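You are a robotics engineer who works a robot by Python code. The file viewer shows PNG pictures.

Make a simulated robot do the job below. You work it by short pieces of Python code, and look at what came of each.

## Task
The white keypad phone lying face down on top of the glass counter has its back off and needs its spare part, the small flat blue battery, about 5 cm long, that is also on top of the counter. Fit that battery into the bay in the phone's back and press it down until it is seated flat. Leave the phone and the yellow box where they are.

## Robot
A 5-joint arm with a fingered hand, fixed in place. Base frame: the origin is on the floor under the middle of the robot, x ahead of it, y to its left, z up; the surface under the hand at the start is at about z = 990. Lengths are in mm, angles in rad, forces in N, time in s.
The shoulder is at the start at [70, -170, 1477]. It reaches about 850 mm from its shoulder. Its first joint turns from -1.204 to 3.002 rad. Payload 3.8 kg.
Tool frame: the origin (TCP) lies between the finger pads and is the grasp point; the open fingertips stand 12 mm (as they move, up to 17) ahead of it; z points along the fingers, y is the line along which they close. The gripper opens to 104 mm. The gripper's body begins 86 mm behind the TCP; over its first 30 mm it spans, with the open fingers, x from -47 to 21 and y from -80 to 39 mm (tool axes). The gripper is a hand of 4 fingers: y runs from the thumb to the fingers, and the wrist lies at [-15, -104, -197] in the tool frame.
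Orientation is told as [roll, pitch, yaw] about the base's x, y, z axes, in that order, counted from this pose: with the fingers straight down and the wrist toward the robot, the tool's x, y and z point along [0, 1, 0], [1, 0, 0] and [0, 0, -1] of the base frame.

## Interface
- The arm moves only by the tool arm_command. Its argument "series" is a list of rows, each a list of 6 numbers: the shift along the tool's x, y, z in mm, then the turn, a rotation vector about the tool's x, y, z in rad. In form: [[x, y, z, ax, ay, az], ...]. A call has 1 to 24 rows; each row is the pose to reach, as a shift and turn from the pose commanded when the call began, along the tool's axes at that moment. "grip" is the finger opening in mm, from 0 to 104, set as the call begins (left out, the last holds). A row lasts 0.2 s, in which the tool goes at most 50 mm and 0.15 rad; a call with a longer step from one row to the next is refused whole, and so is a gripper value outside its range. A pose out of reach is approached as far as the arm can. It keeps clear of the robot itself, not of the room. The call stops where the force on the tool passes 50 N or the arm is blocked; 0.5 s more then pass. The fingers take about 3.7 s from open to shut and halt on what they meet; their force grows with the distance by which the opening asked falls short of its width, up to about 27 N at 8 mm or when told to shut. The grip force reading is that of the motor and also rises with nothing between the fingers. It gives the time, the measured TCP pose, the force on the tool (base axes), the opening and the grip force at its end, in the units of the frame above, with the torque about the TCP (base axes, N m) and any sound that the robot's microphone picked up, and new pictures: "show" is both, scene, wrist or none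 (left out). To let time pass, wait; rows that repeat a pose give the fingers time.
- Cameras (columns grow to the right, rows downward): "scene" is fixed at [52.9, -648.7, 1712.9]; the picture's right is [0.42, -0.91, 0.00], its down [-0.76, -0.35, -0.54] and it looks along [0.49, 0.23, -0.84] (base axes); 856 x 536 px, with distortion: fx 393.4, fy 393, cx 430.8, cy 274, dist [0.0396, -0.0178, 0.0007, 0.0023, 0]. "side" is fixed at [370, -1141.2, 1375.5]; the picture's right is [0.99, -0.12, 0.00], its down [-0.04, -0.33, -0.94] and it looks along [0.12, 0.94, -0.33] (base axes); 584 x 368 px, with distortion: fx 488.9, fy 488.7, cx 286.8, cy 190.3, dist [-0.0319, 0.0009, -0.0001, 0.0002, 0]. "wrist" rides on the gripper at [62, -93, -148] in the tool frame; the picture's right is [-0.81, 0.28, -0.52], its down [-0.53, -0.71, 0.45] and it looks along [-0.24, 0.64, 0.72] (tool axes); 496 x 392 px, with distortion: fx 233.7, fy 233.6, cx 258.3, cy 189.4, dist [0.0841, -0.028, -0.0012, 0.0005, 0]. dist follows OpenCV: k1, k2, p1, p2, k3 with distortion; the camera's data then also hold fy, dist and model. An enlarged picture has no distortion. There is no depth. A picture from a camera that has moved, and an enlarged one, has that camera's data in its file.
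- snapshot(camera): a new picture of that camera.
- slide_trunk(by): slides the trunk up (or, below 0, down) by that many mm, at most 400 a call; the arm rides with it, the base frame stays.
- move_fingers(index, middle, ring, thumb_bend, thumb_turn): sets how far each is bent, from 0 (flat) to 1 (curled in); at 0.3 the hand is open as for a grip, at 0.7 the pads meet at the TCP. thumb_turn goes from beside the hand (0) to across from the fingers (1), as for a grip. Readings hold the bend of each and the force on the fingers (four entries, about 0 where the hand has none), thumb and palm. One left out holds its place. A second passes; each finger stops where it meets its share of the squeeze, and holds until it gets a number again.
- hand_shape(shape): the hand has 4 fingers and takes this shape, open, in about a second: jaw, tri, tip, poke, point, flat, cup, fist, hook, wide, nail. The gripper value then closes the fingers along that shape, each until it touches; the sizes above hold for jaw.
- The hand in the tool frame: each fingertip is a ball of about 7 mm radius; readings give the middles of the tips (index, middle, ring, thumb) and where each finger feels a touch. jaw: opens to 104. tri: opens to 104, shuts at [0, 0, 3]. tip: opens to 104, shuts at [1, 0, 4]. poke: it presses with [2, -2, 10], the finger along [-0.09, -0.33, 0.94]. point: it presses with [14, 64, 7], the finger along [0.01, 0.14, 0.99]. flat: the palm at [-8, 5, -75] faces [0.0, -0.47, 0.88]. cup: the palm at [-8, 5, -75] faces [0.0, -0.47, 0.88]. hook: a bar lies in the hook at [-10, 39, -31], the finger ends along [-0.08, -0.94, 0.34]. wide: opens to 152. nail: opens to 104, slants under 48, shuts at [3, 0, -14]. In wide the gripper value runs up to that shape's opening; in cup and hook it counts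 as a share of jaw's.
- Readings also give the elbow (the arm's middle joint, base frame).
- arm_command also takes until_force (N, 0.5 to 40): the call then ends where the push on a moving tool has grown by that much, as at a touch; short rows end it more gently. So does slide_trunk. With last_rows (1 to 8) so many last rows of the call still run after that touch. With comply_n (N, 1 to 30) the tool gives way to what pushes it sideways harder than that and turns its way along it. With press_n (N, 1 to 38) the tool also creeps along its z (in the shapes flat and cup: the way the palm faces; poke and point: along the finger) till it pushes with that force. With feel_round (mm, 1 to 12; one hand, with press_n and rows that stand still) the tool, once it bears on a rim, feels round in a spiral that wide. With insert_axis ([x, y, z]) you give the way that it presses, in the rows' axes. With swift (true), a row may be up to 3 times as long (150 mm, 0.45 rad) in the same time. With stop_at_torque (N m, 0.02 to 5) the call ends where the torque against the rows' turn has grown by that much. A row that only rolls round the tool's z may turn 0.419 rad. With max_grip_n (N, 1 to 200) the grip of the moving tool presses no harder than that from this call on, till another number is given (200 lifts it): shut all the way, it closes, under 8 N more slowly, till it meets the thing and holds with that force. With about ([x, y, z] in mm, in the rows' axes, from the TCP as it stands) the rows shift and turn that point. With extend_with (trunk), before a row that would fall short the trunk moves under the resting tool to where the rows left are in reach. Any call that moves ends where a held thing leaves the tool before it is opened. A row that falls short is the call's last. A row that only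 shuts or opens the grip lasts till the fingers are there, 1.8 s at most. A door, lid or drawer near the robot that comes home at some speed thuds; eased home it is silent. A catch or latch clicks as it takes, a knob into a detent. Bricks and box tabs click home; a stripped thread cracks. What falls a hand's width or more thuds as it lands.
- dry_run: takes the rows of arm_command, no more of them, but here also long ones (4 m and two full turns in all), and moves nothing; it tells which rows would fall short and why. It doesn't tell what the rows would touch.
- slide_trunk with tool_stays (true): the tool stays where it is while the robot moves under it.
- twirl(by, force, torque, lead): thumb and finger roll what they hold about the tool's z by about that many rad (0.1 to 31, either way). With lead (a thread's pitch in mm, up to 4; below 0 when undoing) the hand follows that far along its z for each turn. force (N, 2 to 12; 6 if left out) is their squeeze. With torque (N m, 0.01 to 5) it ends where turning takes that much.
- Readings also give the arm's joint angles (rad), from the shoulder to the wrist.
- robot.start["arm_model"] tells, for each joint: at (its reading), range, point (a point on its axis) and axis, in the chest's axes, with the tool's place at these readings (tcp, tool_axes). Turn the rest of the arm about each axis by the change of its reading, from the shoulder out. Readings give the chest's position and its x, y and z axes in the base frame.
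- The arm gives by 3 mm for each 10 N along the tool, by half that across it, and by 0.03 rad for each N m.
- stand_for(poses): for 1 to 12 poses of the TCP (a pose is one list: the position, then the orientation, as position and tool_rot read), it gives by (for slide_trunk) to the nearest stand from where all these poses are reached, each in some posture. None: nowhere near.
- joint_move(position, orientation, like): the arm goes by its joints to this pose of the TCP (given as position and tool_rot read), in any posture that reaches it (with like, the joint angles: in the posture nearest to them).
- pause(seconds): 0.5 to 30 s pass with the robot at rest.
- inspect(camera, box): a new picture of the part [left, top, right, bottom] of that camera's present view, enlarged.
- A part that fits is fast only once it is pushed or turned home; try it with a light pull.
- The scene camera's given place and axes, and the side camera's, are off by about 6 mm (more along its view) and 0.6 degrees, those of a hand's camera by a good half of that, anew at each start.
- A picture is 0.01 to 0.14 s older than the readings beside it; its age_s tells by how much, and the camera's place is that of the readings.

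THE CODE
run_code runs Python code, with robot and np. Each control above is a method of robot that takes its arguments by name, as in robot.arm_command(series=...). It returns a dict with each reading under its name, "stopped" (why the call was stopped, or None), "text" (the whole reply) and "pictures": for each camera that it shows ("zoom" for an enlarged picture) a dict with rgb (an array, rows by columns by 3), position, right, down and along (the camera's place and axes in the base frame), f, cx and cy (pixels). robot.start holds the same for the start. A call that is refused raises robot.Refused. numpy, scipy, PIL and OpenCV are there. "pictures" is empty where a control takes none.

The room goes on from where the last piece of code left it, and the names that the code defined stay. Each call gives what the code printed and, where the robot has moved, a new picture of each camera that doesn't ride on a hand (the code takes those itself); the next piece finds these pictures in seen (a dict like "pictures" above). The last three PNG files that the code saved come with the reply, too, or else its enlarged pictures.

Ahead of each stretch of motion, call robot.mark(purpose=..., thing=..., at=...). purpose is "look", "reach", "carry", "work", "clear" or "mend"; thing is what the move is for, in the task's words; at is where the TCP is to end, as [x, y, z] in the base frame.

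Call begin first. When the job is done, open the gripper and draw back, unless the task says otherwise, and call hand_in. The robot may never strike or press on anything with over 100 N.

Request:
begin()

```text
The code runs in /workdir/runs/start0.
clock: 0.0
position: [500.5, -316.8, 1155.4]
tool_rot: [0.002, -0.003, 0.0]
wrist_force: [-0.5, 0.3, 0.1]
moment: [0.0, -0.01, 0.02]
gripper_width: 103.8
grasp_force: 0.0
shape: jaw
bend: [0.3, 0.3, 0.3, 0.3, 0.97]
finger forces: [0.1, 0.0, 0.0, 0.0, 0.1, 0.0]
fingertips: [[6.0, 57.8, 3.0], [-10.4, 59.0, 4.1], [-27.4, 59.5, 0.2], [-0.3, -59.2, 2.1]]
joint angles: [-0.932, 2.463, 0.0, 2.012, 0.0, -0.447, 2.461]
elbow: [302.2, -382.8, 1613.1]
trunk travel left (down, up): [-929.0, 11.0]
chest position: [-5.5, -8.9, 1477.4]
chest axes: [[1.0, -0.0001, 0.0036], [0.0001, 1.0, 0.0059], [-0.0036, -0.0059, 1.0]]
at 0 s; pictures: scene, side
```

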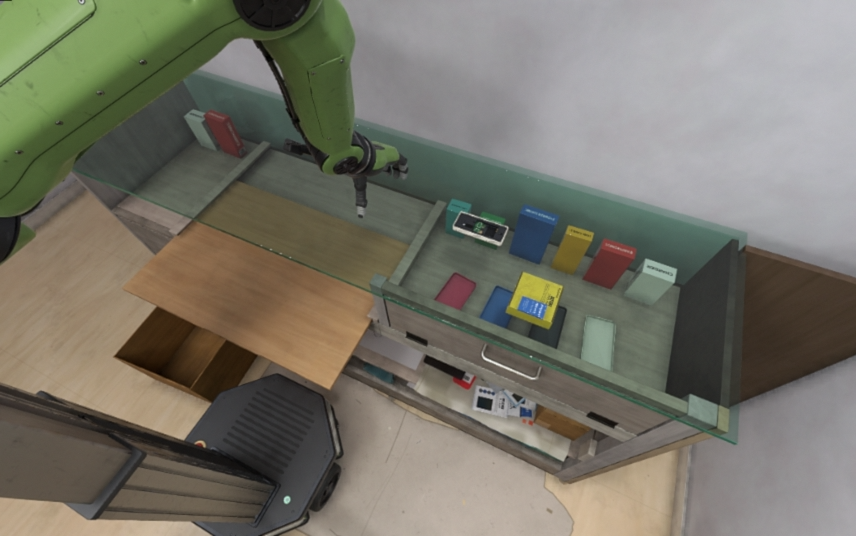

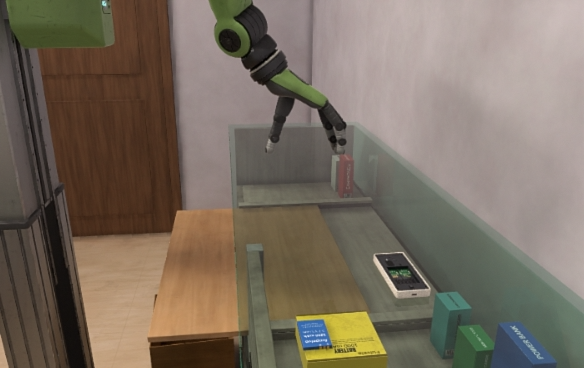

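```python
from PIL import Image
import cv2
print(robot.start.keys())
print(robot.start['arm_model'])
for k,v in robot.start['pictures'].items():
    print(k,{a:b for a,b in v.items() if a!='rgb'})
def save(p,name): Image.fromarray(np.asarray(p['rgb']).astype(np.uint8)).save(name)
Z={}
def insp(cam,box,name):
    r=robot.inspect(camera=cam,box=box); p=r['pictures']['zoom']; Z[name]=p; save(p,name+'.png')
    print(name,p['rgb'].shape,{a:b for a,b in p.items() if a!='rgb'}); return p
insp('scene',[440,195,520,265],'sc_phone')
insp('scene',[495,265,575,335],'sc_box')
insp('side',[360,240,445,310],'sd_phone')
```

```text
dict_keys(['stopped', 'text', 'clock', 'position', 'tool_rot', 'wrist_force', 'moment', 'gripper_width', 'grasp_force', 'shape', 'bend', 'finger forces', 'fingertips', 'joint angles', 'elbow', 'trunk travel left (down, up)', 'chest position', 'chest axes', 'pictures', 'arm_model'])
{'at': [-0.93148, 2.46318, 0.0, 2.01167, 0.0, -0.44646, 2.46039], 'range': [[-1.15192, 2.96706], [-0.40143, 2.56563], [0.0, 0.0], [0.03491, 2.51327], [0.0, 0.0], [-2.00713, 2.00713], [-3.00197, 3.00197]], 'point': [[75.2, -91.8, -1.0], [75.2, -160.9, -0.6], [139.1, -224.6, 46.9], [305.6, -373.2, 133.8], [354.3, -366.2, 52.0], [406.3, -315.7, -126.6], [439.2, -316.1, -170.7]], 'axis': [[0.0, -1.0, 0.0059], [-0.5937, 0.0047, 0.8047], [0.0, 0.0, 0.0], [0.505, 0.7808, 0.368], [0.0, 0.0, 0.0], [0.505, 0.7808, 0.368], [0.5972, -0.0082, -0.802]], 'slides': [False, False, False, False, False, False, False], 'tcp': [509.6, -302.7, -324.6], 'tool_axes': [[-0.0002, 0.9999, -0.0104], [1.0, 0.0002, -0.0058], [-0.0058, -0.0104, -0.9999]]}
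scene {'position': array([  52.9, -648.7, 1712.9]), 'right': array([ 0.4195, -0.9078,  0.    ]), 'down': array([-0.7617, -0.352 , -0.544 ]), 'along': array([ 0.4938,  0.2282, -0.8391]), 'f': 393.4, 'cx': 430.8, 'cy': 274.0, 'fy': 393.0, 'dist': array([ 0.0396, -0.0178,  0.0007,  0.0023,  0.    ]), 'model': 'radial', 'age_s': 0.026}
wrist {'position': array([ 407.5, -253.8, 1302.8]), 'right': array([ 0.2753, -0.8101,  0.5178]), 'down': array([-0.713 , -0.5333, -0.4553]), 'along': array([ 0.6449, -0.2438, -0.7243]), 'f': 233.7, 'cx': 258.3, 'cy': 189.4, 'fy': 233.6, 'dist': array([ 0.0841, -0.028 , -0.0012,  0.0005,  0.    ]), 'model': 'radial', 'age_s': 0.039}
side {'position': array([  370. , -1141.2,  1375.5]), 'right': array([ 0.9924, -0.1234,  0.    ]), 'down': array([-0.0407, -0.3272, -0.9441]), 'along': array([ 0.1165,  0.9369, -0.3297]), 'f': 488.9, 'cx': 286.8, 'cy': 190.3, 'fy': 488.7, 'dist': array([-0.0319,  0.0009, -0.0001,  0.0002,  0.    ]), 'model': 'radial', 'age_s': 0.029}
sc_phone (537, 856, 3) {'position': array([  52.9, -648.7, 1712.9]), 'right': array([ 0.4195, -0.9078,  0.    ]), 'down': array([-0.7617, -0.352 , -0.544 ]), 'along': array([ 0.4938,  0.2282, -0.8391]), 'f': 3013.8, 'cx': 52.5, 'cy': 605.2, 'age_s': 0.026}
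sc_box (537, 856, 3) {'position': array([  52.9, -648.7, 1712.9]), 'right': array([ 0.4195, -0.9078,  0.    ]), 'down': array([-0.7617, -0.352 , -0.544 ]), 'along': array([ 0.4938,  0.2282, -0.8391]), 'f': 3020.8, 'cx': -367.4, 'cy': 68.7, 'age_s': 0.026}
sd_phone (372, 584, 3) {'position': array([  370. , -1141.2,  1375.5]), 'right': array([ 0.9924, -0.1234,  0.    ]), 'down': array([-0.0407, -0.3272, -0.9441]), 'along': array([ 0.1165,  0.9369, -0.3297]), 'f': 2575.9, 'cx': -319.9, 'cy': -262.2, 'age_s': 0.029}
at 0 s; pictures: sc_phone.png, sc_box.png, sd_phone.png
```

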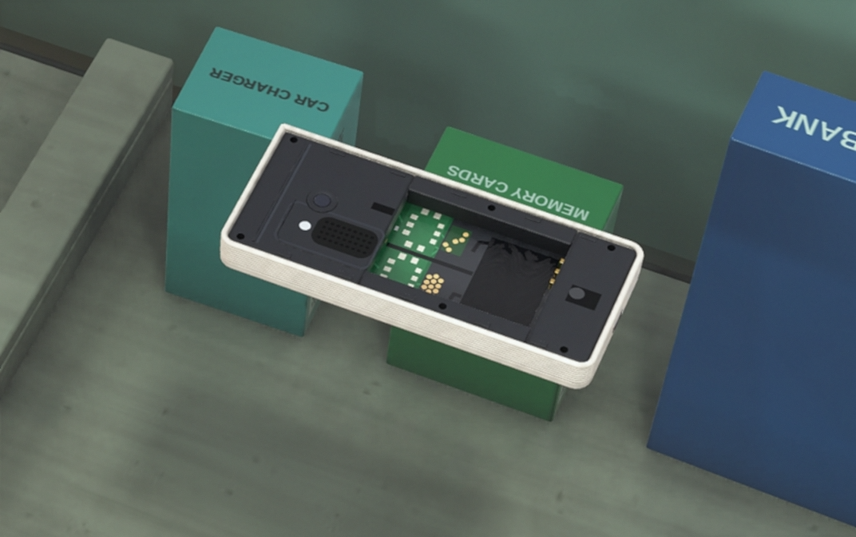

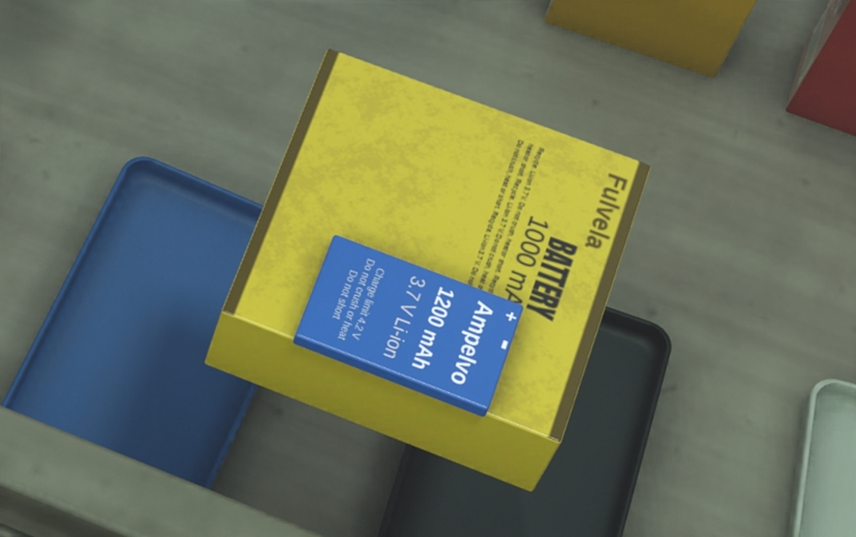

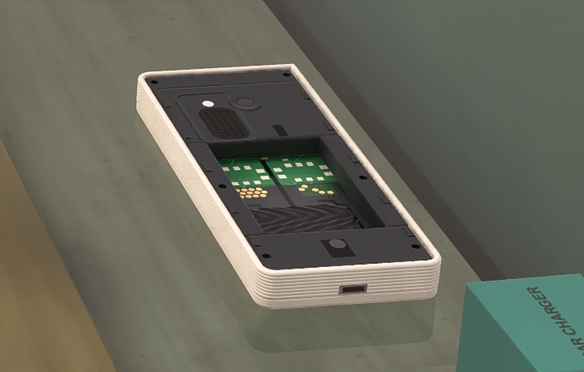

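```python
insp('side',[285,305,355,360],'sd_batt')
insp('scene',[462,212,505,248],'sc_bay')
save(robot.start['pictures']['wrist'],'w0.png')
```

```text
sd_batt (372, 584, 3) {'position': array([  370. , -1141.2,  1375.5]), 'right': array([ 0.9924, -0.1234,  0.    ]), 'down': array([-0.0407, -0.3272, -0.9441]), 'along': array([ 0.1165,  0.9369, -0.3297]), 'f': 3273.2, 'cx': 68.8, 'cy': -769.7, 'age_s': 0.029}
sc_bay (537, 856, 3) {'position': array([  52.9, -648.7, 1712.9]), 'right': array([ 0.4195, -0.9078,  0.    ]), 'down': array([-0.7617, -0.352 , -0.544 ]), 'along': array([ 0.4938,  0.2282, -0.8391]), 'f': 5871.8, 'cx': -356.5, 'cy': 924.8, 'age_s': 0.026}
at 0 s; pictures: sd_batt.png, sc_bay.png, w0.png
```

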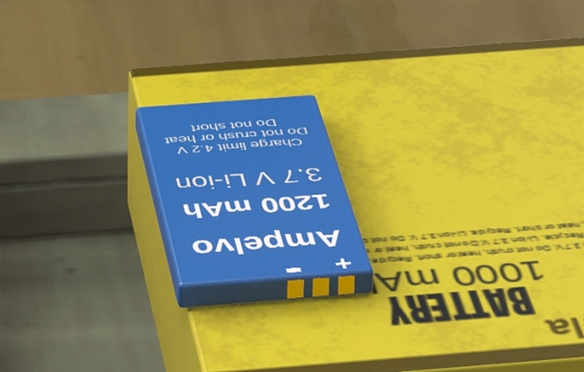

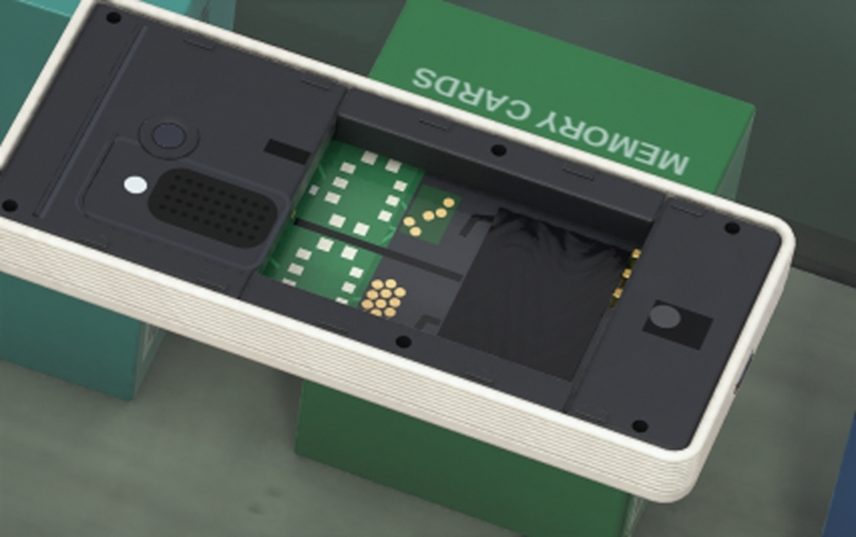

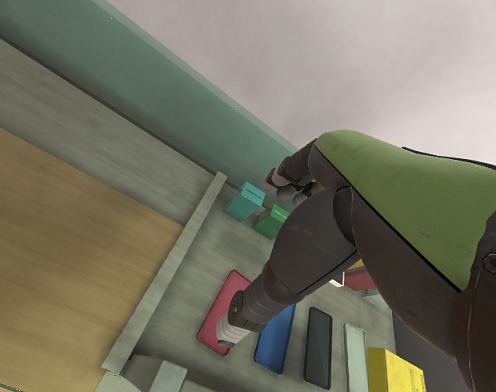

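```python
def ray(p,u,v):
    if 'dist' in p:
        K=np.array([[p['f'],0,p['cx']],[0,p.get('fy',p['f']),p['cy']],[0,0,1]])
        x,y=cv2.undistortPoints(np.array([[[u,v]]],float),K,np.array(p['dist']))[0,0]
    else:
        x=(u-p['cx'])/p['f']; y=(v-p['cy'])/p['f']
    d=np.array(p['along'])+x*np.array(p['right'])+y*np.array(p['down'])
    return np.array(p['position'],float),d/np.linalg.norm(d)
def tri(*obs):
    A=np.zeros((3,3));b=np.zeros(3);rs=[]
    for p,u,v in obs:
        o,d=ray(p,u,v);M=np.eye(3)-np.outer(d,d);A+=M;b+=M@o;rs.append((o,M))
    X=np.linalg.solve(A,b)
    return X,[np.linalg.norm(M@(X-o)) for o,M in rs]
def onz(p,u,v,z):
    o,d=ray(p,u,v);return o+d*(z-o[2])/d[2]
def proj(p,X):
    X=np.atleast_2d(X)-p['position'];R=np.array([p['right'],p['down'],p['along']]);c=X@R.T
    x=c[:,0]/c[:,2];y=c[:,1]/c[:,2]
    if 'dist' in p:
        k1,k2,p1,p2,k3=p['dist'];r2=x*x+y*y;s=1+k1*r2+k2*r2**2+k3*r2**3
        x,y=x*s+2*p1*x*y+p2*(r2+2*x*x),y*s+p1*(r2+2*y*y)+2*p2*x*y
    return np.c_[p['cx']+p['f']*x,p['cy']+p.get('fy',p['f'])*y]
np.set_printoptions(precision=2,suppress=True,linewidth=150)
print('battery top')
for a,b in [((333,236),(315,95)),((523,303),(373,273)),((487,408),(179,286)),((295,336),(137,108))]:
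    print(*tri((Z['sc_box'],*a),(Z['sd_batt'],*b)))
print('box top', tri((Z['sc_box'],222,312),(Z['sd_batt'],129,70)))
print('phone screws')
for a,b in [((293,140),(287,74)),((611,247),(416,246)),((564,349),(266,256)),((240,236),(155,82)),((491,208),(357,177)),((443,306),(221,186))]:
    print(*tri((Z['sc_phone'],*a),(Z['sd_phone'],*b)))
print('bay')
for a,b in [((413,190),(320,138)),((571,243),(381,227)),((531,326),(257,235)),((371,272),(208,144))]:
    print(*tri((Z['sc_phone'],*a),(Z['sd_phone'],*b)))
insp('side',[375,255,425,295],'sd_bay')
insp('side',[280,300,400,368],'sd_box')
insp('scene',[512,290,554,322],'sc_batt')
```

```text
battery top
[ 476.62 -650.39 1038.72] [np.float64(1.718342994919223), np.float64(1.7183429949194127)]
[ 477.17 -700.12 1038.58] [np.float64(2.559789980711477), np.float64(2.5597899807114928)]
[ 444.81 -700.13 1038.86] [np.float64(2.3152483963325574), np.float64(2.3152483963325046)]
[ 444.64 -650.61 1038.9 ] [np.float64(1.8161092659905922), np.float64(1.8161092659907019)]
box top (array([ 446.04, -631.67, 1034.2 ]), [np.float64(1.9503646408555175), np.float64(1.950364640855459)])
phone screws
[ 644.56 -455.62 1017.64] [np.float64(1.5699433793645328), np.float64(1.5699433793645399)]
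[ 644.87 -557.53 1017.19] [np.float64(2.122382681974142), np.float64(2.1223826819741025)]
[ 602.75 -557.75 1017.28] [np.float64(2.0962181995727707), np.float64(2.0962181995729146)]
[ 602.77 -455.72 1017.6 ] [np.float64(1.6365761273382968), np.float64(1.636576127338215)]
[ 642.86 -520.1  1018.1 ] [np.float64(2.4892477936471393), np.float64(2.489247793647246)]
[ 602.6  -520.24 1017.73] [np.float64(2.0587270525946844), np.float64(2.0587270525948678)]
bay
[ 640.52 -496.16 1017.7 ] [np.float64(2.0909541791075523), np.float64(2.0909541791072677)]
[ 639.98 -546.39 1017.57] [np.float64(2.9073922030203825), np.float64(2.9073922030204438)]
[ 604.96 -546.41 1017.77] [np.float64(3.166388099273946), np.float64(3.1663880992739166)]
[ 606.27 -496.26 1017.69] [np.float64(1.614195182587943), np.float64(1.6141951825880414)]
sd_bay (372, 584, 3) {'position': array([  370. , -1141.2,  1375.5]), 'right': array([ 0.99, -0.12,  0.  ]), 'down': array([-0.04, -0.33, -0.94]), 'along': array([ 0.12,  0.94, -0.33]), 'f': 4506.6, 'cx': -755.0, 'cy': -597.3, 'age_s': 0.029}
sd_box (372, 584, 3) {'position': array([  370. , -1141.2,  1375.5]), 'right': array([ 0.99, -0.12,  0.  ]), 'down': array([-0.04, -0.33, -0.94]), 'along': array([ 0.12,  0.94, -0.33]), 'f': 2365.0, 'cx': 33.0, 'cy': -512.5, 'age_s': 0.029}
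sc_batt (537, 856, 3) {'position': array([  52.9, -648.7, 1712.9]), 'right': array([ 0.42, -0.91,  0.  ]), 'down': array([-0.76, -0.35, -0.54]), 'along': array([ 0.49,  0.23, -0.84]), 'f': 6221.3, 'cx': -1180.0, 'cy': -236.5, 'age_s': 0.026}
at 0 s; pictures: sd_bay.png, sd_box.png, sc_batt.png
```

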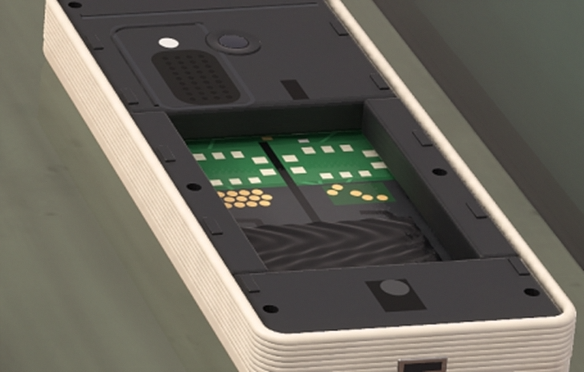

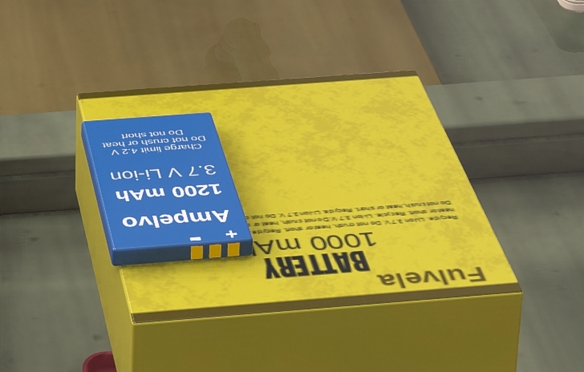

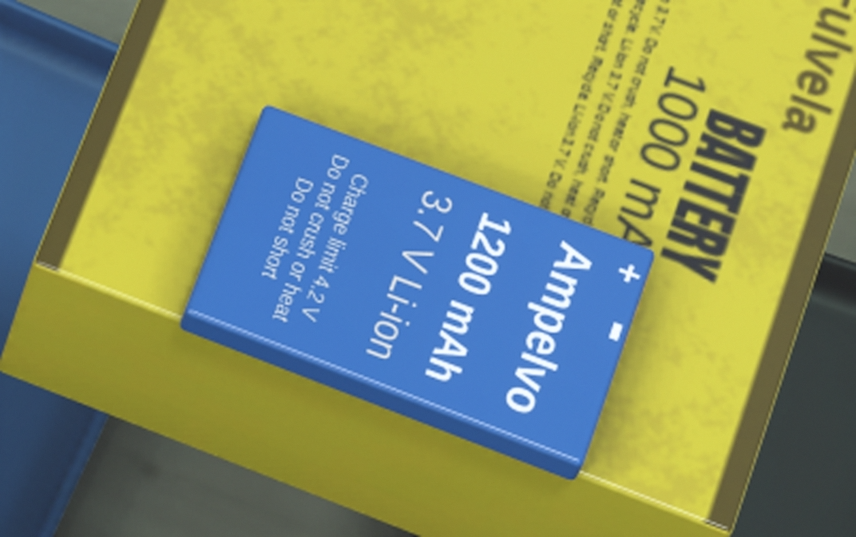

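```python
from scipy.spatial.transform import Rotation as Rot
from scipy.optimize import least_squares
AM=robot.start['arm_model']
R0=np.array([[0,1,0],[1,0,0],[0,0,-1.]]).T
def rpy2R(r): return Rot.from_euler('xyz',r).as_matrix()@R0
def R2rpy(R): return Rot.from_matrix(R@R0.T).as_euler('xyz')
CP=np.array(robot.start['chest position']);CA=np.array(robot.start['chest axes']).T
def fk(q,dz=0,full=False):
    R=np.eye(3);t=np.zeros(3);pts=[]
    for i in range(7):
        a=np.array(AM['axis'][i]);p=np.array(AM['point'][i])
        pts.append(CP+[0,0,dz]+CA@(R@p+t))
        if np.linalg.norm(a)<.1: continue
        Ri=Rot.from_rotvec(a/np.linalg.norm(a)*(q[i]-AM['at'][i])).as_matrix()
        t=t+R@(p-Ri@p);R=R@Ri
    P=CP+[0,0,dz]+CA@(R@np.array(AM['tcp'])+t);RR=CA@R@np.array(AM['tool_axes']).T
    return (P,RR,pts) if full else (P,RR)
P,R=fk(robot.start['joint angles']);print(P,R2rpy(R))
for pose in ([461,-675,1030,0,0,0],[623,-521,1010,0,0,0]):
    print(pose,robot.stand_for(poses=[pose])['text'])
print(robot.stand_for(poses=[[461,-675,1030,0,0,0],[623,-521,1010,0,0,0]])['text'])
print(robot.dry_run(series=[[-358,-40,100,0,0,0]])['text'])
print(robot.dry_run(series=[[-204,122,130,0,0,0]])['text'])
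insp('side',[250,90,360,170],'sd_hand0')
insp('scene',[335,135,425,225],'sc_hand0')
```

```text
[ 505.02 -309.72 1152.61] [-0.  0. -0.]
[461, -675, 1030, 0, 0, 0] by: None
[623, -521, 1010, 0, 0, 0] by: -300.0
by: None
would fall short: row 1 (row 1: the arm can't take that pose from this posture; short by 246.0 mm and 0.0 rad; no clear posture reaches the last pose from here; with extend_with the robot looks for a place from which the rows are in reach)
fingertips at the last pose, as now bent (base frame): [[521.0, -666.0, 1050.0], [522.0, -683.0, 1049.0], [522.0, -700.0, 1053.0], [404.0, -672.0, 1051.0]]
would fall short: row 1 (row 1: the arm can't take that pose from this posture; short by 260.0 mm and 0.0 rad; no clear posture reaches the last pose from here; with extend_with the robot looks for a place from which the rows are in reach)
fingertips at the last pose, as now bent (base frame): [[683.0, -512.0, 1020.0], [684.0, -529.0, 1019.0], [684.0, -546.0, 1023.0], [566.0, -518.0, 1021.0]]
sd_hand0 (372, 584, 3) {'position': array([  370. , -1141.2,  1375.5]), 'right': array([ 0.99, -0.12,  0.  ]), 'down': array([-0.04, -0.33, -0.94]), 'along': array([ 0.12,  0.94, -0.33]), 'f': 2267.4, 'cx': 207.3, 'cy': 466.4, 'age_s': 0.029}
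sc_hand0 (537, 856, 3) {'position': array([  52.9, -648.7, 1712.9]), 'right': array([ 0.42, -0.91,  0.  ]), 'down': array([-0.76, -0.35, -0.54]), 'along': array([ 0.49,  0.23, -0.84]), 'f': 2356.2, 'cx': 732.0, 'cy': 830.2, 'age_s': 0.026}
at 0 s; pictures: scene, side, sd_hand0.png, sc_hand0.png
```

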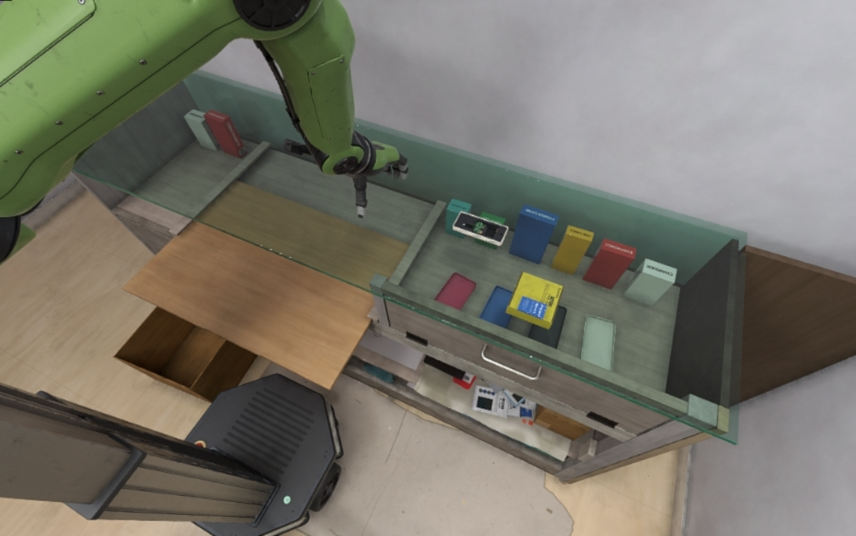

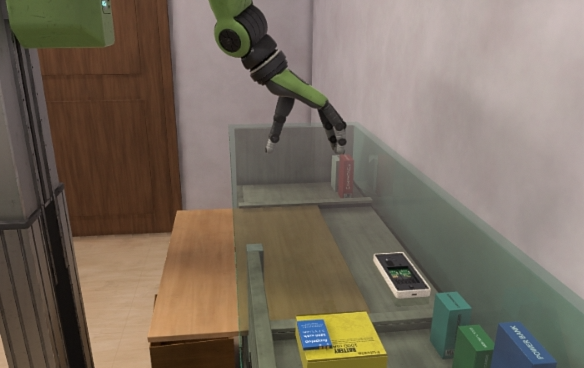

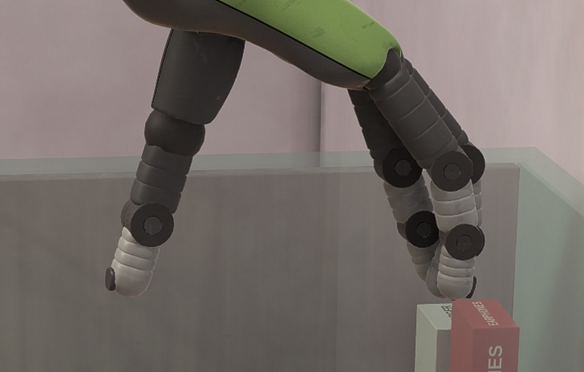

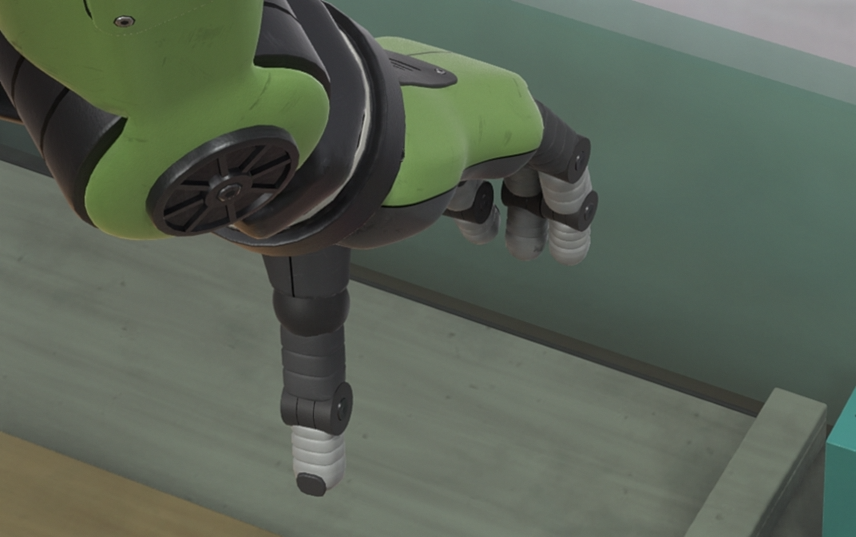

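```python
OFF=np.array(robot.start['position'])-fk(robot.start['joint angles'])[0]
idx=[0,1,3,5,6]
lo=np.array([AM['range'][i][0] for i in idx]+[-929]);hi=np.array([AM['range'][i][1] for i in idx]+[11])
def q7(x):
    q=np.zeros(7);q[idx]=x[:5];return q
x0=np.r_[np.array(robot.start['joint angles'])[idx],0]
def ik(P,R,x=None,dz=None):
    x=x0.copy() if x is None else np.array(x,float)
    def f(x):
        p,r=fk(q7(x),x[5] if dz is None else dz)
        return np.r_[p+OFF-P,200*Rot.from_matrix(r@R.T).as_rotvec()]
    s=least_squares(f,np.clip(x,lo+1e-6,hi-1e-6),bounds=(lo,hi),x_scale=[1,1,1,1,1,300],max_nfev=60)
    return s.x,np.linalg.norm(s.fun)
rng=np.random.default_rng(0)
def iks(P,R,n=6):
    out=[];best=None
    for k in range(n):
        x,e=ik(P,R,x0 if k==0 else rng.uniform(lo,hi))
        if best is None or e<best[1]: best=(x,e)
        if e<.5 and not any(np.allclose(x[:5],o[:5],atol=.02) for o in out): out.append(x)
    return out,best
import time;t=time.time()
for yaw in [0,-45,-90,90,180]:
    for nm,P in (('batt',[461,-675,1030]),('bay',[623,-521,1010])):
        o,b=iks(np.array(P),rpy2R([0,0,np.radians(yaw)]))
        print(yaw,nm,o if o else ('none',b))
print(time.time()-t)
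```

```text
0 batt [array([  -0.92,    1.94,    0.85,    0.72,    1.94, -192.97]), array([  -0.92,    2.18,    0.04,    1.53,    2.18, -455.48])]
0 bay [array([  -0.92,    2.39,    0.97,    0.6 ,    2.39, -304.  ])]
-45 batt ('none', (array([ -1.15,   1.98,   1.15,  -0.01,   2.65, -84.99]), np.float64(22.201539835637387)))
-45 bay [array([   1.29,    0.59,    1.07,   -1.77,    0.26, -409.  ])]
-90 batt [array([   1.01,    0.96,    1.16,   -1.9 ,    0.8 , -341.17])]
-90 bay ('none', (array([   0.83,    0.58,    1.03,   -1.59,    1.15, -162.45]), np.float64(48.99799877477626)))
90 batt ('none', (array([  -1.14,    2.15,    0.36,    1.7 ,    0.67, -280.08]), np.float64(73.8718155630878)))
90 bay ('none', (array([  -1.  ,    2.49,    0.63,    1.44,    1.  , -355.66]), np.float64(94.58630405971992)))
180 batt ('none', (array([   1.05,    0.81,    0.48,   -1.94,    2.34, -148.36]), np.float64(58.993552803329365)))
180 bay ('none', (array([   1.25,    0.51,    0.38,   -1.94,    2.63, -183.87]), np.float64(87.75627154088836)))
2.605103015899658
at 0 s; pictures: none, as the robot has not moved
```

```python
print(robot.dry_run(series=[[0,0,z,0,0,0] for z in range(10,130,10)])['text'])
for z in range(1000,1100,10):
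    print(z,robot.stand_for(poses=[[461,-675,z,0,0,0]])['text'],robot.stand_for(poses=[[623,-521,z,0,0,0]])['text'])
for P in ([461,-675,1030],[623,-521,1010]):
    x,e=ik(np.array(P),R0,[-.92,2.1,.9,.7,2.1,-200])
    print(P,x,e,[ (ik(np.array(P)+d*10,R0,x)[0][5]-x[5]).round(1) for d in np.eye(3)],[ (ik(np.array(P),rpy2R(d*.05),x)[0]-x).round(2) for d in np.eye(3)])
    print(np.array(fk(q7(x),x[5],True)[2]))
```

```text
would fall short: row 1, 2, 3, 4, 5, 6, 7, 8, 9, 10, 11, 12 (row 1: the arm can't take that pose from this posture; short by 7.0 mm and 0.0 rad; no clear posture reaches the last pose from here; with extend_with the robot looks for a place from which the rows are in reach)
fingertips at the last pose, as now bent (base frame): [[561.0, -308.0, 1030.0], [562.0, -325.0, 1029.0], [562.0, -342.0, 1033.0], [444.0, -314.0, 1031.0]]
1000 by: None by: None
1010 by: None by: -300.0
1020 by: None by: None
1030 by: None by: None
1040 by: None by: None
1050 by: None by: None
1060 by: None by: None
1070 by: None by: None
1080 by: None by: None
1090 by: None by: None
[461, -675, 1030] [  -0.92    1.94    0.85    0.72    1.94 -192.97] 2.0885542936986928e-13 [np.float64(-17.3), np.float64(16.5), np.float64(10.0)] [array([  0.02,   0.01,  -0.07,   0.11,   0.04, -24.55]), array([-0.05,  0.04, -0.05,  0.05,  0.04, -1.33]), array([  0.01,   0.01,  -0.04,   0.07,  -0.03, -13.86])]
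[[  69.69 -100.7  1283.15]
 [  69.69 -169.8  1283.15]
 [  98.94 -264.97 1305.18]
 [ 184.94 -486.76 1332.91]
 [ 237.6  -563.6  1312.07]
 [ 361.05 -682.92 1224.46]
 [ 394.22 -682.9  1180.56]]
[623, -521, 1010] [  -0.92    2.39    0.97    0.6     2.39 -304.  ] 1.5802638745617678e-14 [np.float64(-29.9), np.float64(12.3), np.float64(10.0)] [array([  0.04,   0.01,  -0.09,   0.15,   0.04, -45.64]), array([-0.05,  0.03, -0.07,  0.07,  0.03,  5.6 ]), array([  0.03,   0.01,  -0.06,   0.1 ,  -0.03, -29.69])]
[[  69.69 -100.7  1172.13]
 [  69.69 -169.8  1172.12]
 [ 129.   -239.68 1216.81]
 [ 285.05 -402.53 1297.33]
 [ 364.06 -454.39 1283.91]
 [ 523.06 -528.95 1204.47]
 [ 556.22 -528.9  1160.56]]
at 0 s; pictures: scene, side
```

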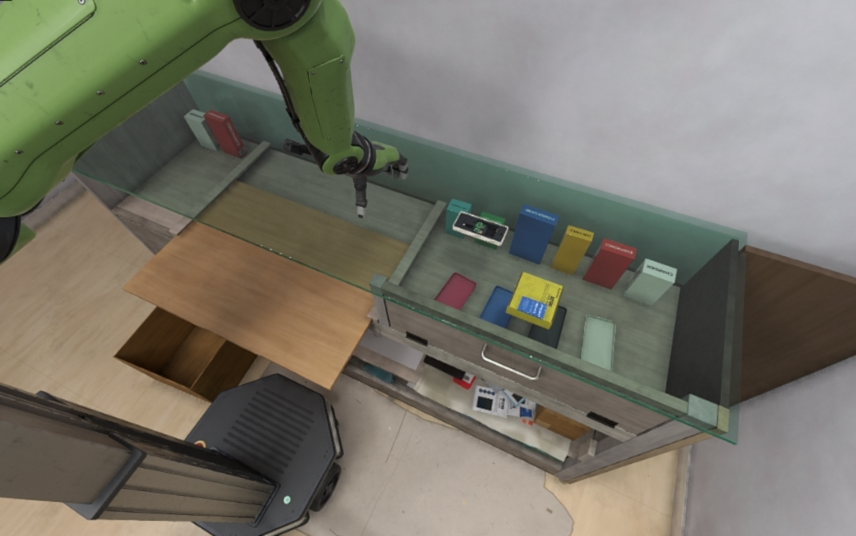

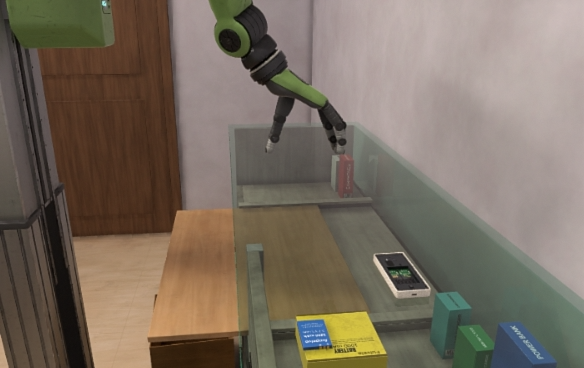

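```python
def zoom(cam,box):
    return robot.inspect(camera=cam,box=[float(b) for b in box])['pictures']['zoom']
def ortho(p,c,w,h,res=0.1,R=np.eye(3)):
    # picture: right = -y, up = +x ; w along y, h along x
    nu,nv=int(w/res),int(h/res)
    U,V=np.meshgrid(np.arange(nu),np.arange(nv))
    L=np.stack([-(V-nv/2)*res,-(U-nu/2)*res,0*U],-1).reshape(-1,3)
    uv=proj(p,np.array(c)+L@R.T).reshape(nv,nu,2).astype(np.float32)
    return cv2.remap(np.asarray(p['rgb']).astype(np.uint8),uv[...,0],uv[...,1],cv2.INTER_CUBIC)
def gam(im,g=0.6): return (255*(np.asarray(im)/255.)**g).astype(np.uint8)
a=ortho(Z['sc_bay'],[623,-521,1017.6],70,50,.08);b=ortho(Z['sd_bay'],[623,-521,1017.6],70,50,.08)
Image.fromarray(gam(np.vstack([a,b]))).save('o1.png')
a=ortho(Z['sc_batt'],[461,-675,1038.8],70,50,.08);b=ortho(Z['sd_batt'],[461,-675,1038.8],70,50,.08)
Image.fromarray(np.vstack([a,b])).save('o2.png')
p=zoom('scene',[486,226,502,240]);Z['sc_pins']=p;Image.fromarray(gam(p['rgb'])).save('o3.png')
```

```text
at 0 s; pictures: o1.png, o2.png, o3.png
```

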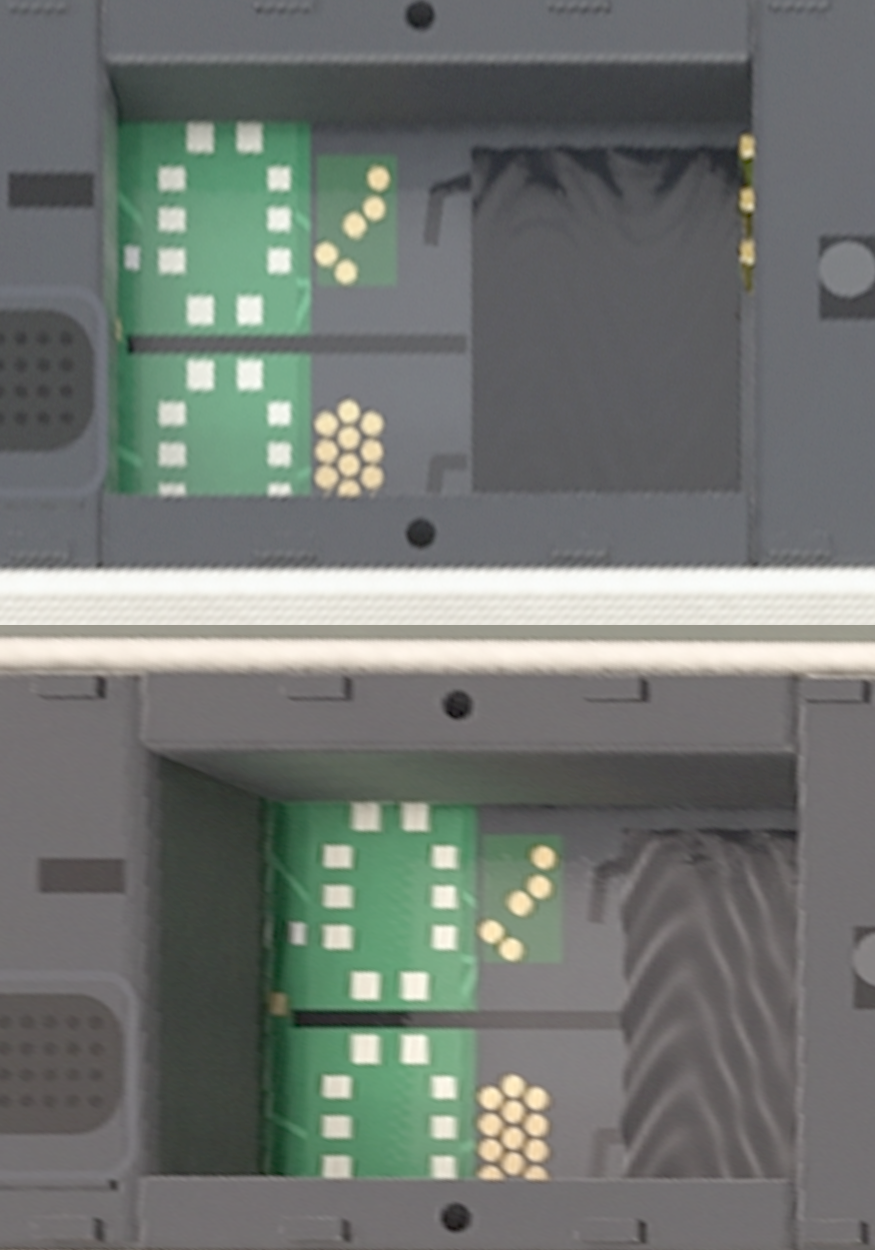

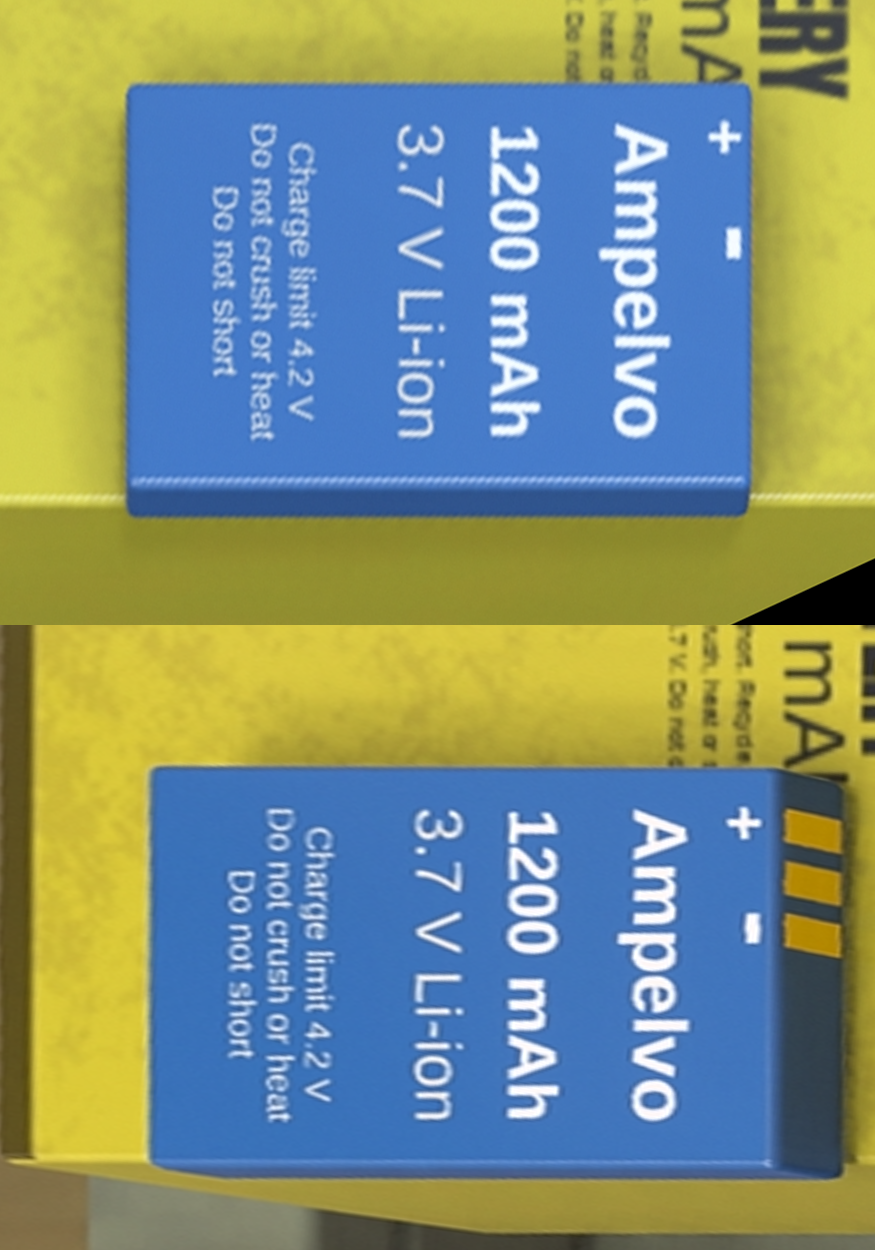

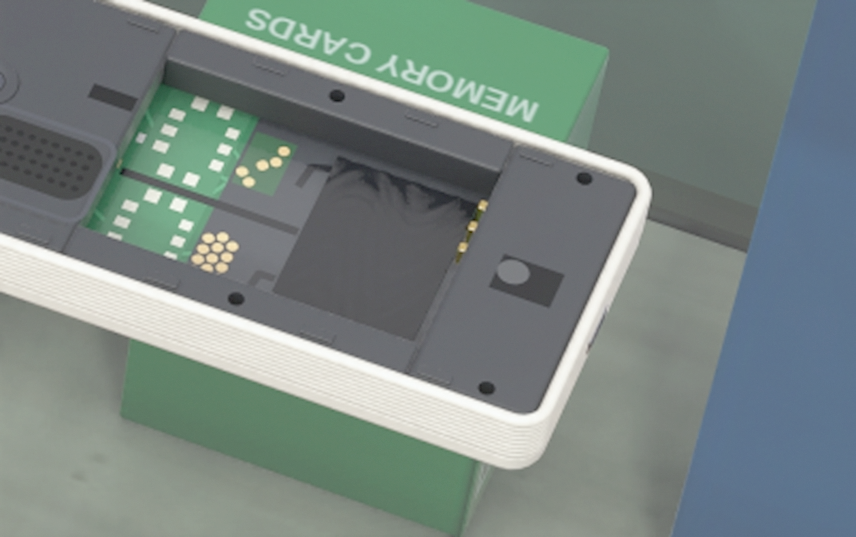

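```python
S=robot.start
def pose(r): return np.array(r['position'],float),rpy2R(r['tool_rot'])
def tipsW(r):
    P,R=pose(r);return P+np.array(r['fingertips'])@R.T
print(S['position'],S['tool_rot'],S['joint angles'])
print(proj(Z['sd_hand0'],tipsW(S)),proj(Z['sc_hand0'],tipsW(S)))
def row(P0,Rc,P,R): return [float(v) for v in np.r_[Rc.T@(np.array(P)-P0),Rot.from_matrix(Rc.T@R).as_rotvec()]]
Pc,Rc=pose(S)
d=robot.dry_run(series=[[0,0,0,0,0,0]]);print({k:v for k,v in d.items() if k!='pictures'},tipsW(S))
for z in range(1190,1250,4):
    print(z,robot.dry_run(series=[row(Pc,Rc,[461,-668,z],R0)])['text'].split('\n')[0][:150])
for roll in [0,.04,.08,.1,.12,.15,.18]:
    print(roll,*ik(np.array([628,-512,1020]),rpy2R([roll,0,0]),[-.92,2.4,.9,.7,2.4,-300]))
```

```text
[500.5, -316.8, 1155.4] [0.002, -0.003, 0.0] [-0.932, 2.463, 0.0, 2.012, 0.0, -0.447, 2.461]
[[426.41 287.49]
 [438.7  301.25]
 [450.38 302.99]
 [125.15 300.14]] [[451.88 241.47]
 [496.74 256.06]
 [541.48 261.54]
 [290.62 484.83]]
{'stopped': None, 'text': 'every row is in reach\nfingertips at the last pose, as now bent (base frame): [[561.0, -308.0, 1150.0], [562.0, -325.0, 1149.0], [562.0, -342.0, 1153.0], [444.0, -314.0, 1151.0]]', 'every row is in reach': '', 'fingertips at the last pose, as now bent (base frame)': [[561.0, -308.0, 1150.0], [562.0, -325.0, 1149.0], [562.0, -342.0, 1153.0], [444.0, -314.0, 1151.0]]} [[ 558.31 -310.79 1152.59]
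 [ 559.51 -327.19 1151.46]
 [ 560.   -344.2  1155.32]
 [ 441.31 -317.1  1153.12]]
1190 would fall short: row 1 (row 1: the arm can't take that pose from this posture; short by 345.0 mm and 0.0 rad; no clear posture reaches the last pose 
1194 would fall short: row 1 (row 1: the arm can't take that pose from this posture; short by 345.0 mm and 0.0 rad; no clear posture reaches the last pose 
1198 would fall short: row 1 (row 1: the arm can't take that pose from this posture; short by 346.0 mm and 0.0 rad; no clear posture reaches the last pose 
1202 would fall short: row 1 (row 1: the arm can't take that pose from this posture; short by 346.0 mm and 0.0 rad; no clear posture reaches the last pose 
1206 would fall short: row 1 (row 1: the arm can't take that pose from this posture; short by 347.0 mm and 0.0 rad; no clear posture reaches the last pose 
1210 would fall short: row 1 (row 1: the arm can't take that pose from this posture; short by 347.0 mm and 0.0 rad; another posture of the arm reaches the 
1214 would fall short: row 1 (row 1: the arm can't take that pose from this posture; short by 348.0 mm and 0.0 rad; another posture of the arm reaches the 
1218 would fall short: row 1 (row 1: the arm can't take that pose from this posture; short by 349.0 mm and 0.0 rad; another posture of the arm reaches the 
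1222 would fall short: row 1 (row 1: the arm can't take that pose from this posture; short by 349.0 mm and 0.0 rad; no clear posture reaches the last pose 
1226 would fall short: row 1 (row 1: the arm can't take that pose from this posture; short by 350.0 mm and 0.0 rad; no clear posture reaches the last pose 
1230 would fall short: row 1 (row 1: the arm can't take that pose from this posture; short by 351.0 mm and 0.0 rad; no clear posture reaches the last pose 
1234 would fall short: row 1 (row 1: the arm can't take that pose from this posture; short by 352.0 mm and 0.017 rad; no clear posture reaches the last pos
1238 would fall short: row 1 (row 1: the arm can't take that pose from this posture; short by 353.0 mm and 0.017 rad; no clear posture reaches the last pos
1242 would fall short: row 1 (row 1: the arm can't take that pose from this posture; short by 354.0 mm and 0.017 rad; no clear posture reaches the last pos
1246 would fall short: row 1 (row 1: the arm can't take that pose from this posture; short by 355.0 mm and 0.017 rad; no clear posture reaches the last pos
0 [  -0.92    2.41    0.98    0.59    2.41 -294.82] 1.376028653904644e-13
0.04 [  -0.89    2.41    0.92    0.7     2.43 -329.57] 6.18187991274131e-13
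0.08 [  -0.85    2.45    0.72    0.95    2.5  -410.19] 0.023953420547173646
0.1 [  -0.84    2.44    0.73    0.95    2.51 -411.52] 2.6223275499413
0.12 [  -0.83    2.44    0.73    0.95    2.52 -412.83] 5.213977004167302
0.15 [  -0.82    2.43    0.75    0.95    2.53 -414.77] 9.087879728503278
0.18 [  -0.8     2.43    0.76    0.95    2.54 -416.66] 12.944140097458972
at 0 s; pictures: scene, side
```

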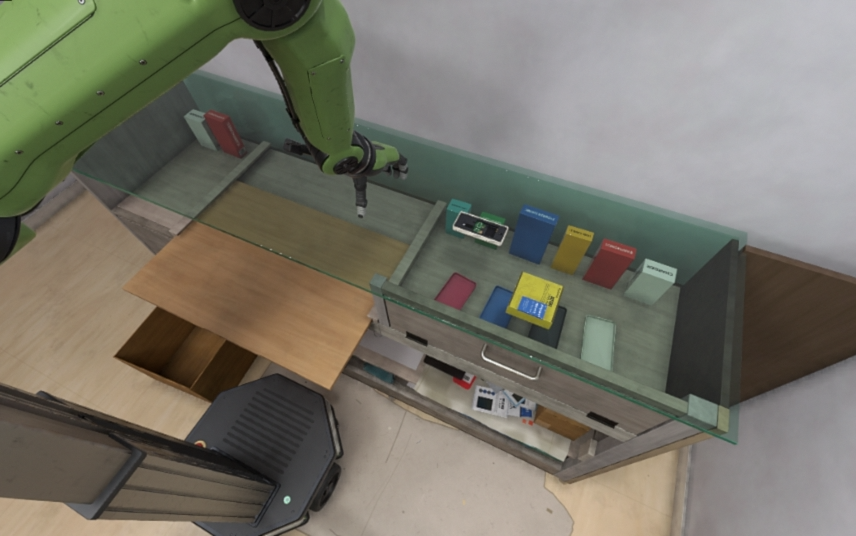

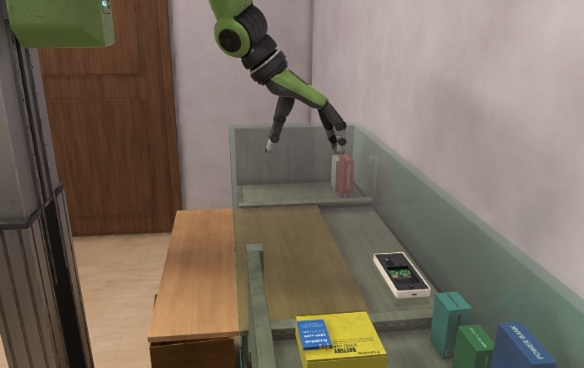

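```python
CAM={'scene':np.zeros(6),'side':np.zeros(6),'wrist':np.zeros(6)}
def cor(p,cam,d=None):
    d=CAM[cam] if d is None else d
    R=np.array([p['right'],p['down'],p['along']],float).T
    R2=R@Rot.from_rotvec(d[3:]).as_matrix()
    q=dict(p);q['position']=np.array(p['position'])+R@d[:3];q['right'],q['down'],q['along']=R2.T
    return q
OBS=[]  # (name,cam,pic,u,v,sigma)
FIX={}
def ob(n,cam,p,u,v,s=1.5): OBS.append((n,cam,{k:x for k,x in p.items() if k!='rgb'},u,v,s))
def o2pix(p,c,w,h,res,U,V,R=np.eye(3)):
    nu,nv=int(w/res),int(h/res)
    return proj(p,np.array(c)+R@np.array([-(V-nv/2)*res,-(U-nu/2)*res,0]))[0]
for n,a,b in [('s_fl',(293,140),(287,74)),('s_fr',(611,247),(416,246)),('s_nr',(564,349),(266,256)),('s_nl',(240,236),(155,82))]:
    ob(n,'scene',Z['sc_phone'],*a);ob(n,'side',Z['sd_phone'],*b)
for n,a,b in [('s_fm',(420,15),(457,705)),('s_nm',(421,533),(456,1217)),('dot1',(378,178),(543,857)),('pad1',(200,310),(366,986)),('pad2',(279,454),(443,1126))]:
    ob(n,'scene',Z['sc_bay'],*o2pix(Z['sc_bay'],[623,-521,1017.6],70,50,.08,*a),1);ob(n,'side',Z['sd_bay'],*o2pix(Z['sd_bay'],[623,-521,1017.6],70,50,.08,b[0],b[1]-625),1)
for n,a,b in [('b_plus',(724,137),(743,823)),('b_minus',(733,243),(752,928)),('b_o',(635,423),(651,1106))]:
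    ob(n,'scene',Z['sc_batt'],*o2pix(Z['sc_batt'],[461,-675,1038.8],70,50,.08,*a),1);ob(n,'side',Z['sd_batt'],*o2pix(Z['sd_batt'],[461,-675,1038.8],70,50,.08,b[0],b[1]-625),1)
T=tipsW(S)
FIX['th0']=(T[3],.5);FIX['ring0']=(T[2],.5);FIX['mid0']=(T[1],.5)
ob('th0','side',Z['sd_hand0'],130,277,3);ob('th0','scene',Z['sc_hand0'],318,468,3)
ob('ring0','side',Z['sd_hand0'],455,280,3);ob('ring0','scene',Z['sc_hand0'],569,244,3);ob('mid0','scene',Z['sc_hand0'],525,239,3)
PTS={}
LEVEL=[['s_fl','s_fr','s_nr','s_nl','s_fm','s_nm']]
def BA(verbose=True):
    names=sorted({o[0] for o in OBS})
    for n in names:
        if n not in PTS: PTS[n]=FIX[n][0] if n in FIX else tri(*[(cor(o[2],o[1]),o[3],o[4]) for o in OBS if o[0]==n])[0]
    cams=['scene','side','wrist']
    x=np.r_[np.concatenate([CAM[c] for c in cams]),np.concatenate([PTS[n] for n in names])]
    sg=np.r_[4,4,7,.007,.007,.007]
    def f(x):
        C={c:x[6*i:6*i+6] for i,c in enumerate(cams)};X={n:x[18+3*i:21+3*i] for i,n in enumerate(names)}
        r=[(proj(cor(p,c,C[c]),X[n])[0]-[u,v])/s for n,c,p,u,v,s in OBS]
        r+=[C['scene']/sg,C['side']/sg,C['wrist']/(sg*.6)]
        r+=[(X[n]-FIX[n][0])/FIX[n][1] for n in FIX if n in X]
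        for L in LEVEL:
            z=np.array([X[n][2] for n in L]);r.append((z-z.mean())/.1)
        return np.concatenate(r)
    s=least_squares(f,x,x_scale=np.r_[np.tile(sg,3),np.ones(len(x)-18)],loss='soft_l1')
    for i,c in enumerate(cams): CAM[c]=s.x[6*i:6*i+6]
    sd=np.sqrt(np.diag(np.linalg.pinv(s.jac.T@s.jac)))
    for i,n in enumerate(names):
        PTS[n]=s.x[18+3*i:21+3*i]
        if verbose: print(n,PTS[n],sd[18+3*i:21+3*i])
    for c in cams: print(c,CAM[c][:3],np.degrees(CAM[c][3:]))
    res=s.fun[:2*len(OBS)].reshape(-1,2)
    print('rms',np.sqrt((res**2).mean()),[(o[0],o[1],r.round(1)) for o,r in zip(OBS,res) if np.abs(r).max()>2])
BA()
```

```text
b_minus [ 463.2  -692.75 1026.27] [1.63 2.23 1.98]
b_o [ 448.61 -684.85 1026.42] [1.61 2.2  1.96]
b_plus [ 471.76 -691.99 1026.27] [1.63 2.23 1.98]
dot1 [ 638.82 -505.85  996.05] [1.59 1.6  1.77]
mid0 [ 559.55 -327.27 1151.44] [0.48 0.48 0.48]
pad1 [ 628.05 -491.27  996.04] [1.52 1.55 1.73]
pad2 [ 616.36 -497.75  996.06] [1.49 1.54 1.72]
ring0 [ 560.   -344.22 1155.37] [0.47 0.47 0.47]
s_fl [ 646.49 -445.26 1003.02] [1.59 1.56 1.71]
s_fm [ 646.22 -510.62 1003.02] [1.62 1.59 1.72]
s_fr [ 646.8  -548.91 1003.02] [1.74 1.73 1.72]
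s_nl [ 604.11 -445.39 1003.02] [1.39 1.51 1.71]
s_nm [ 604.41 -510.75 1003.03] [1.44 1.54 1.71]
s_nr [ 604.15 -549.11 1003.02] [1.55 1.69 1.71]
th0 [ 441.31 -317.02 1153.14] [0.47 0.48 0.47]
scene [-2.82  2.42 -0.66] [-0.26 -0.48  0.13]
side [0.88 2.23 1.99] [-0.41 -0.16 -0.13]
wrist [-0. -0. -0.] [-0.  0. -0.]
rms 0.14420613062572732 []
at 0 s; pictures: none, as the robot has not moved
```

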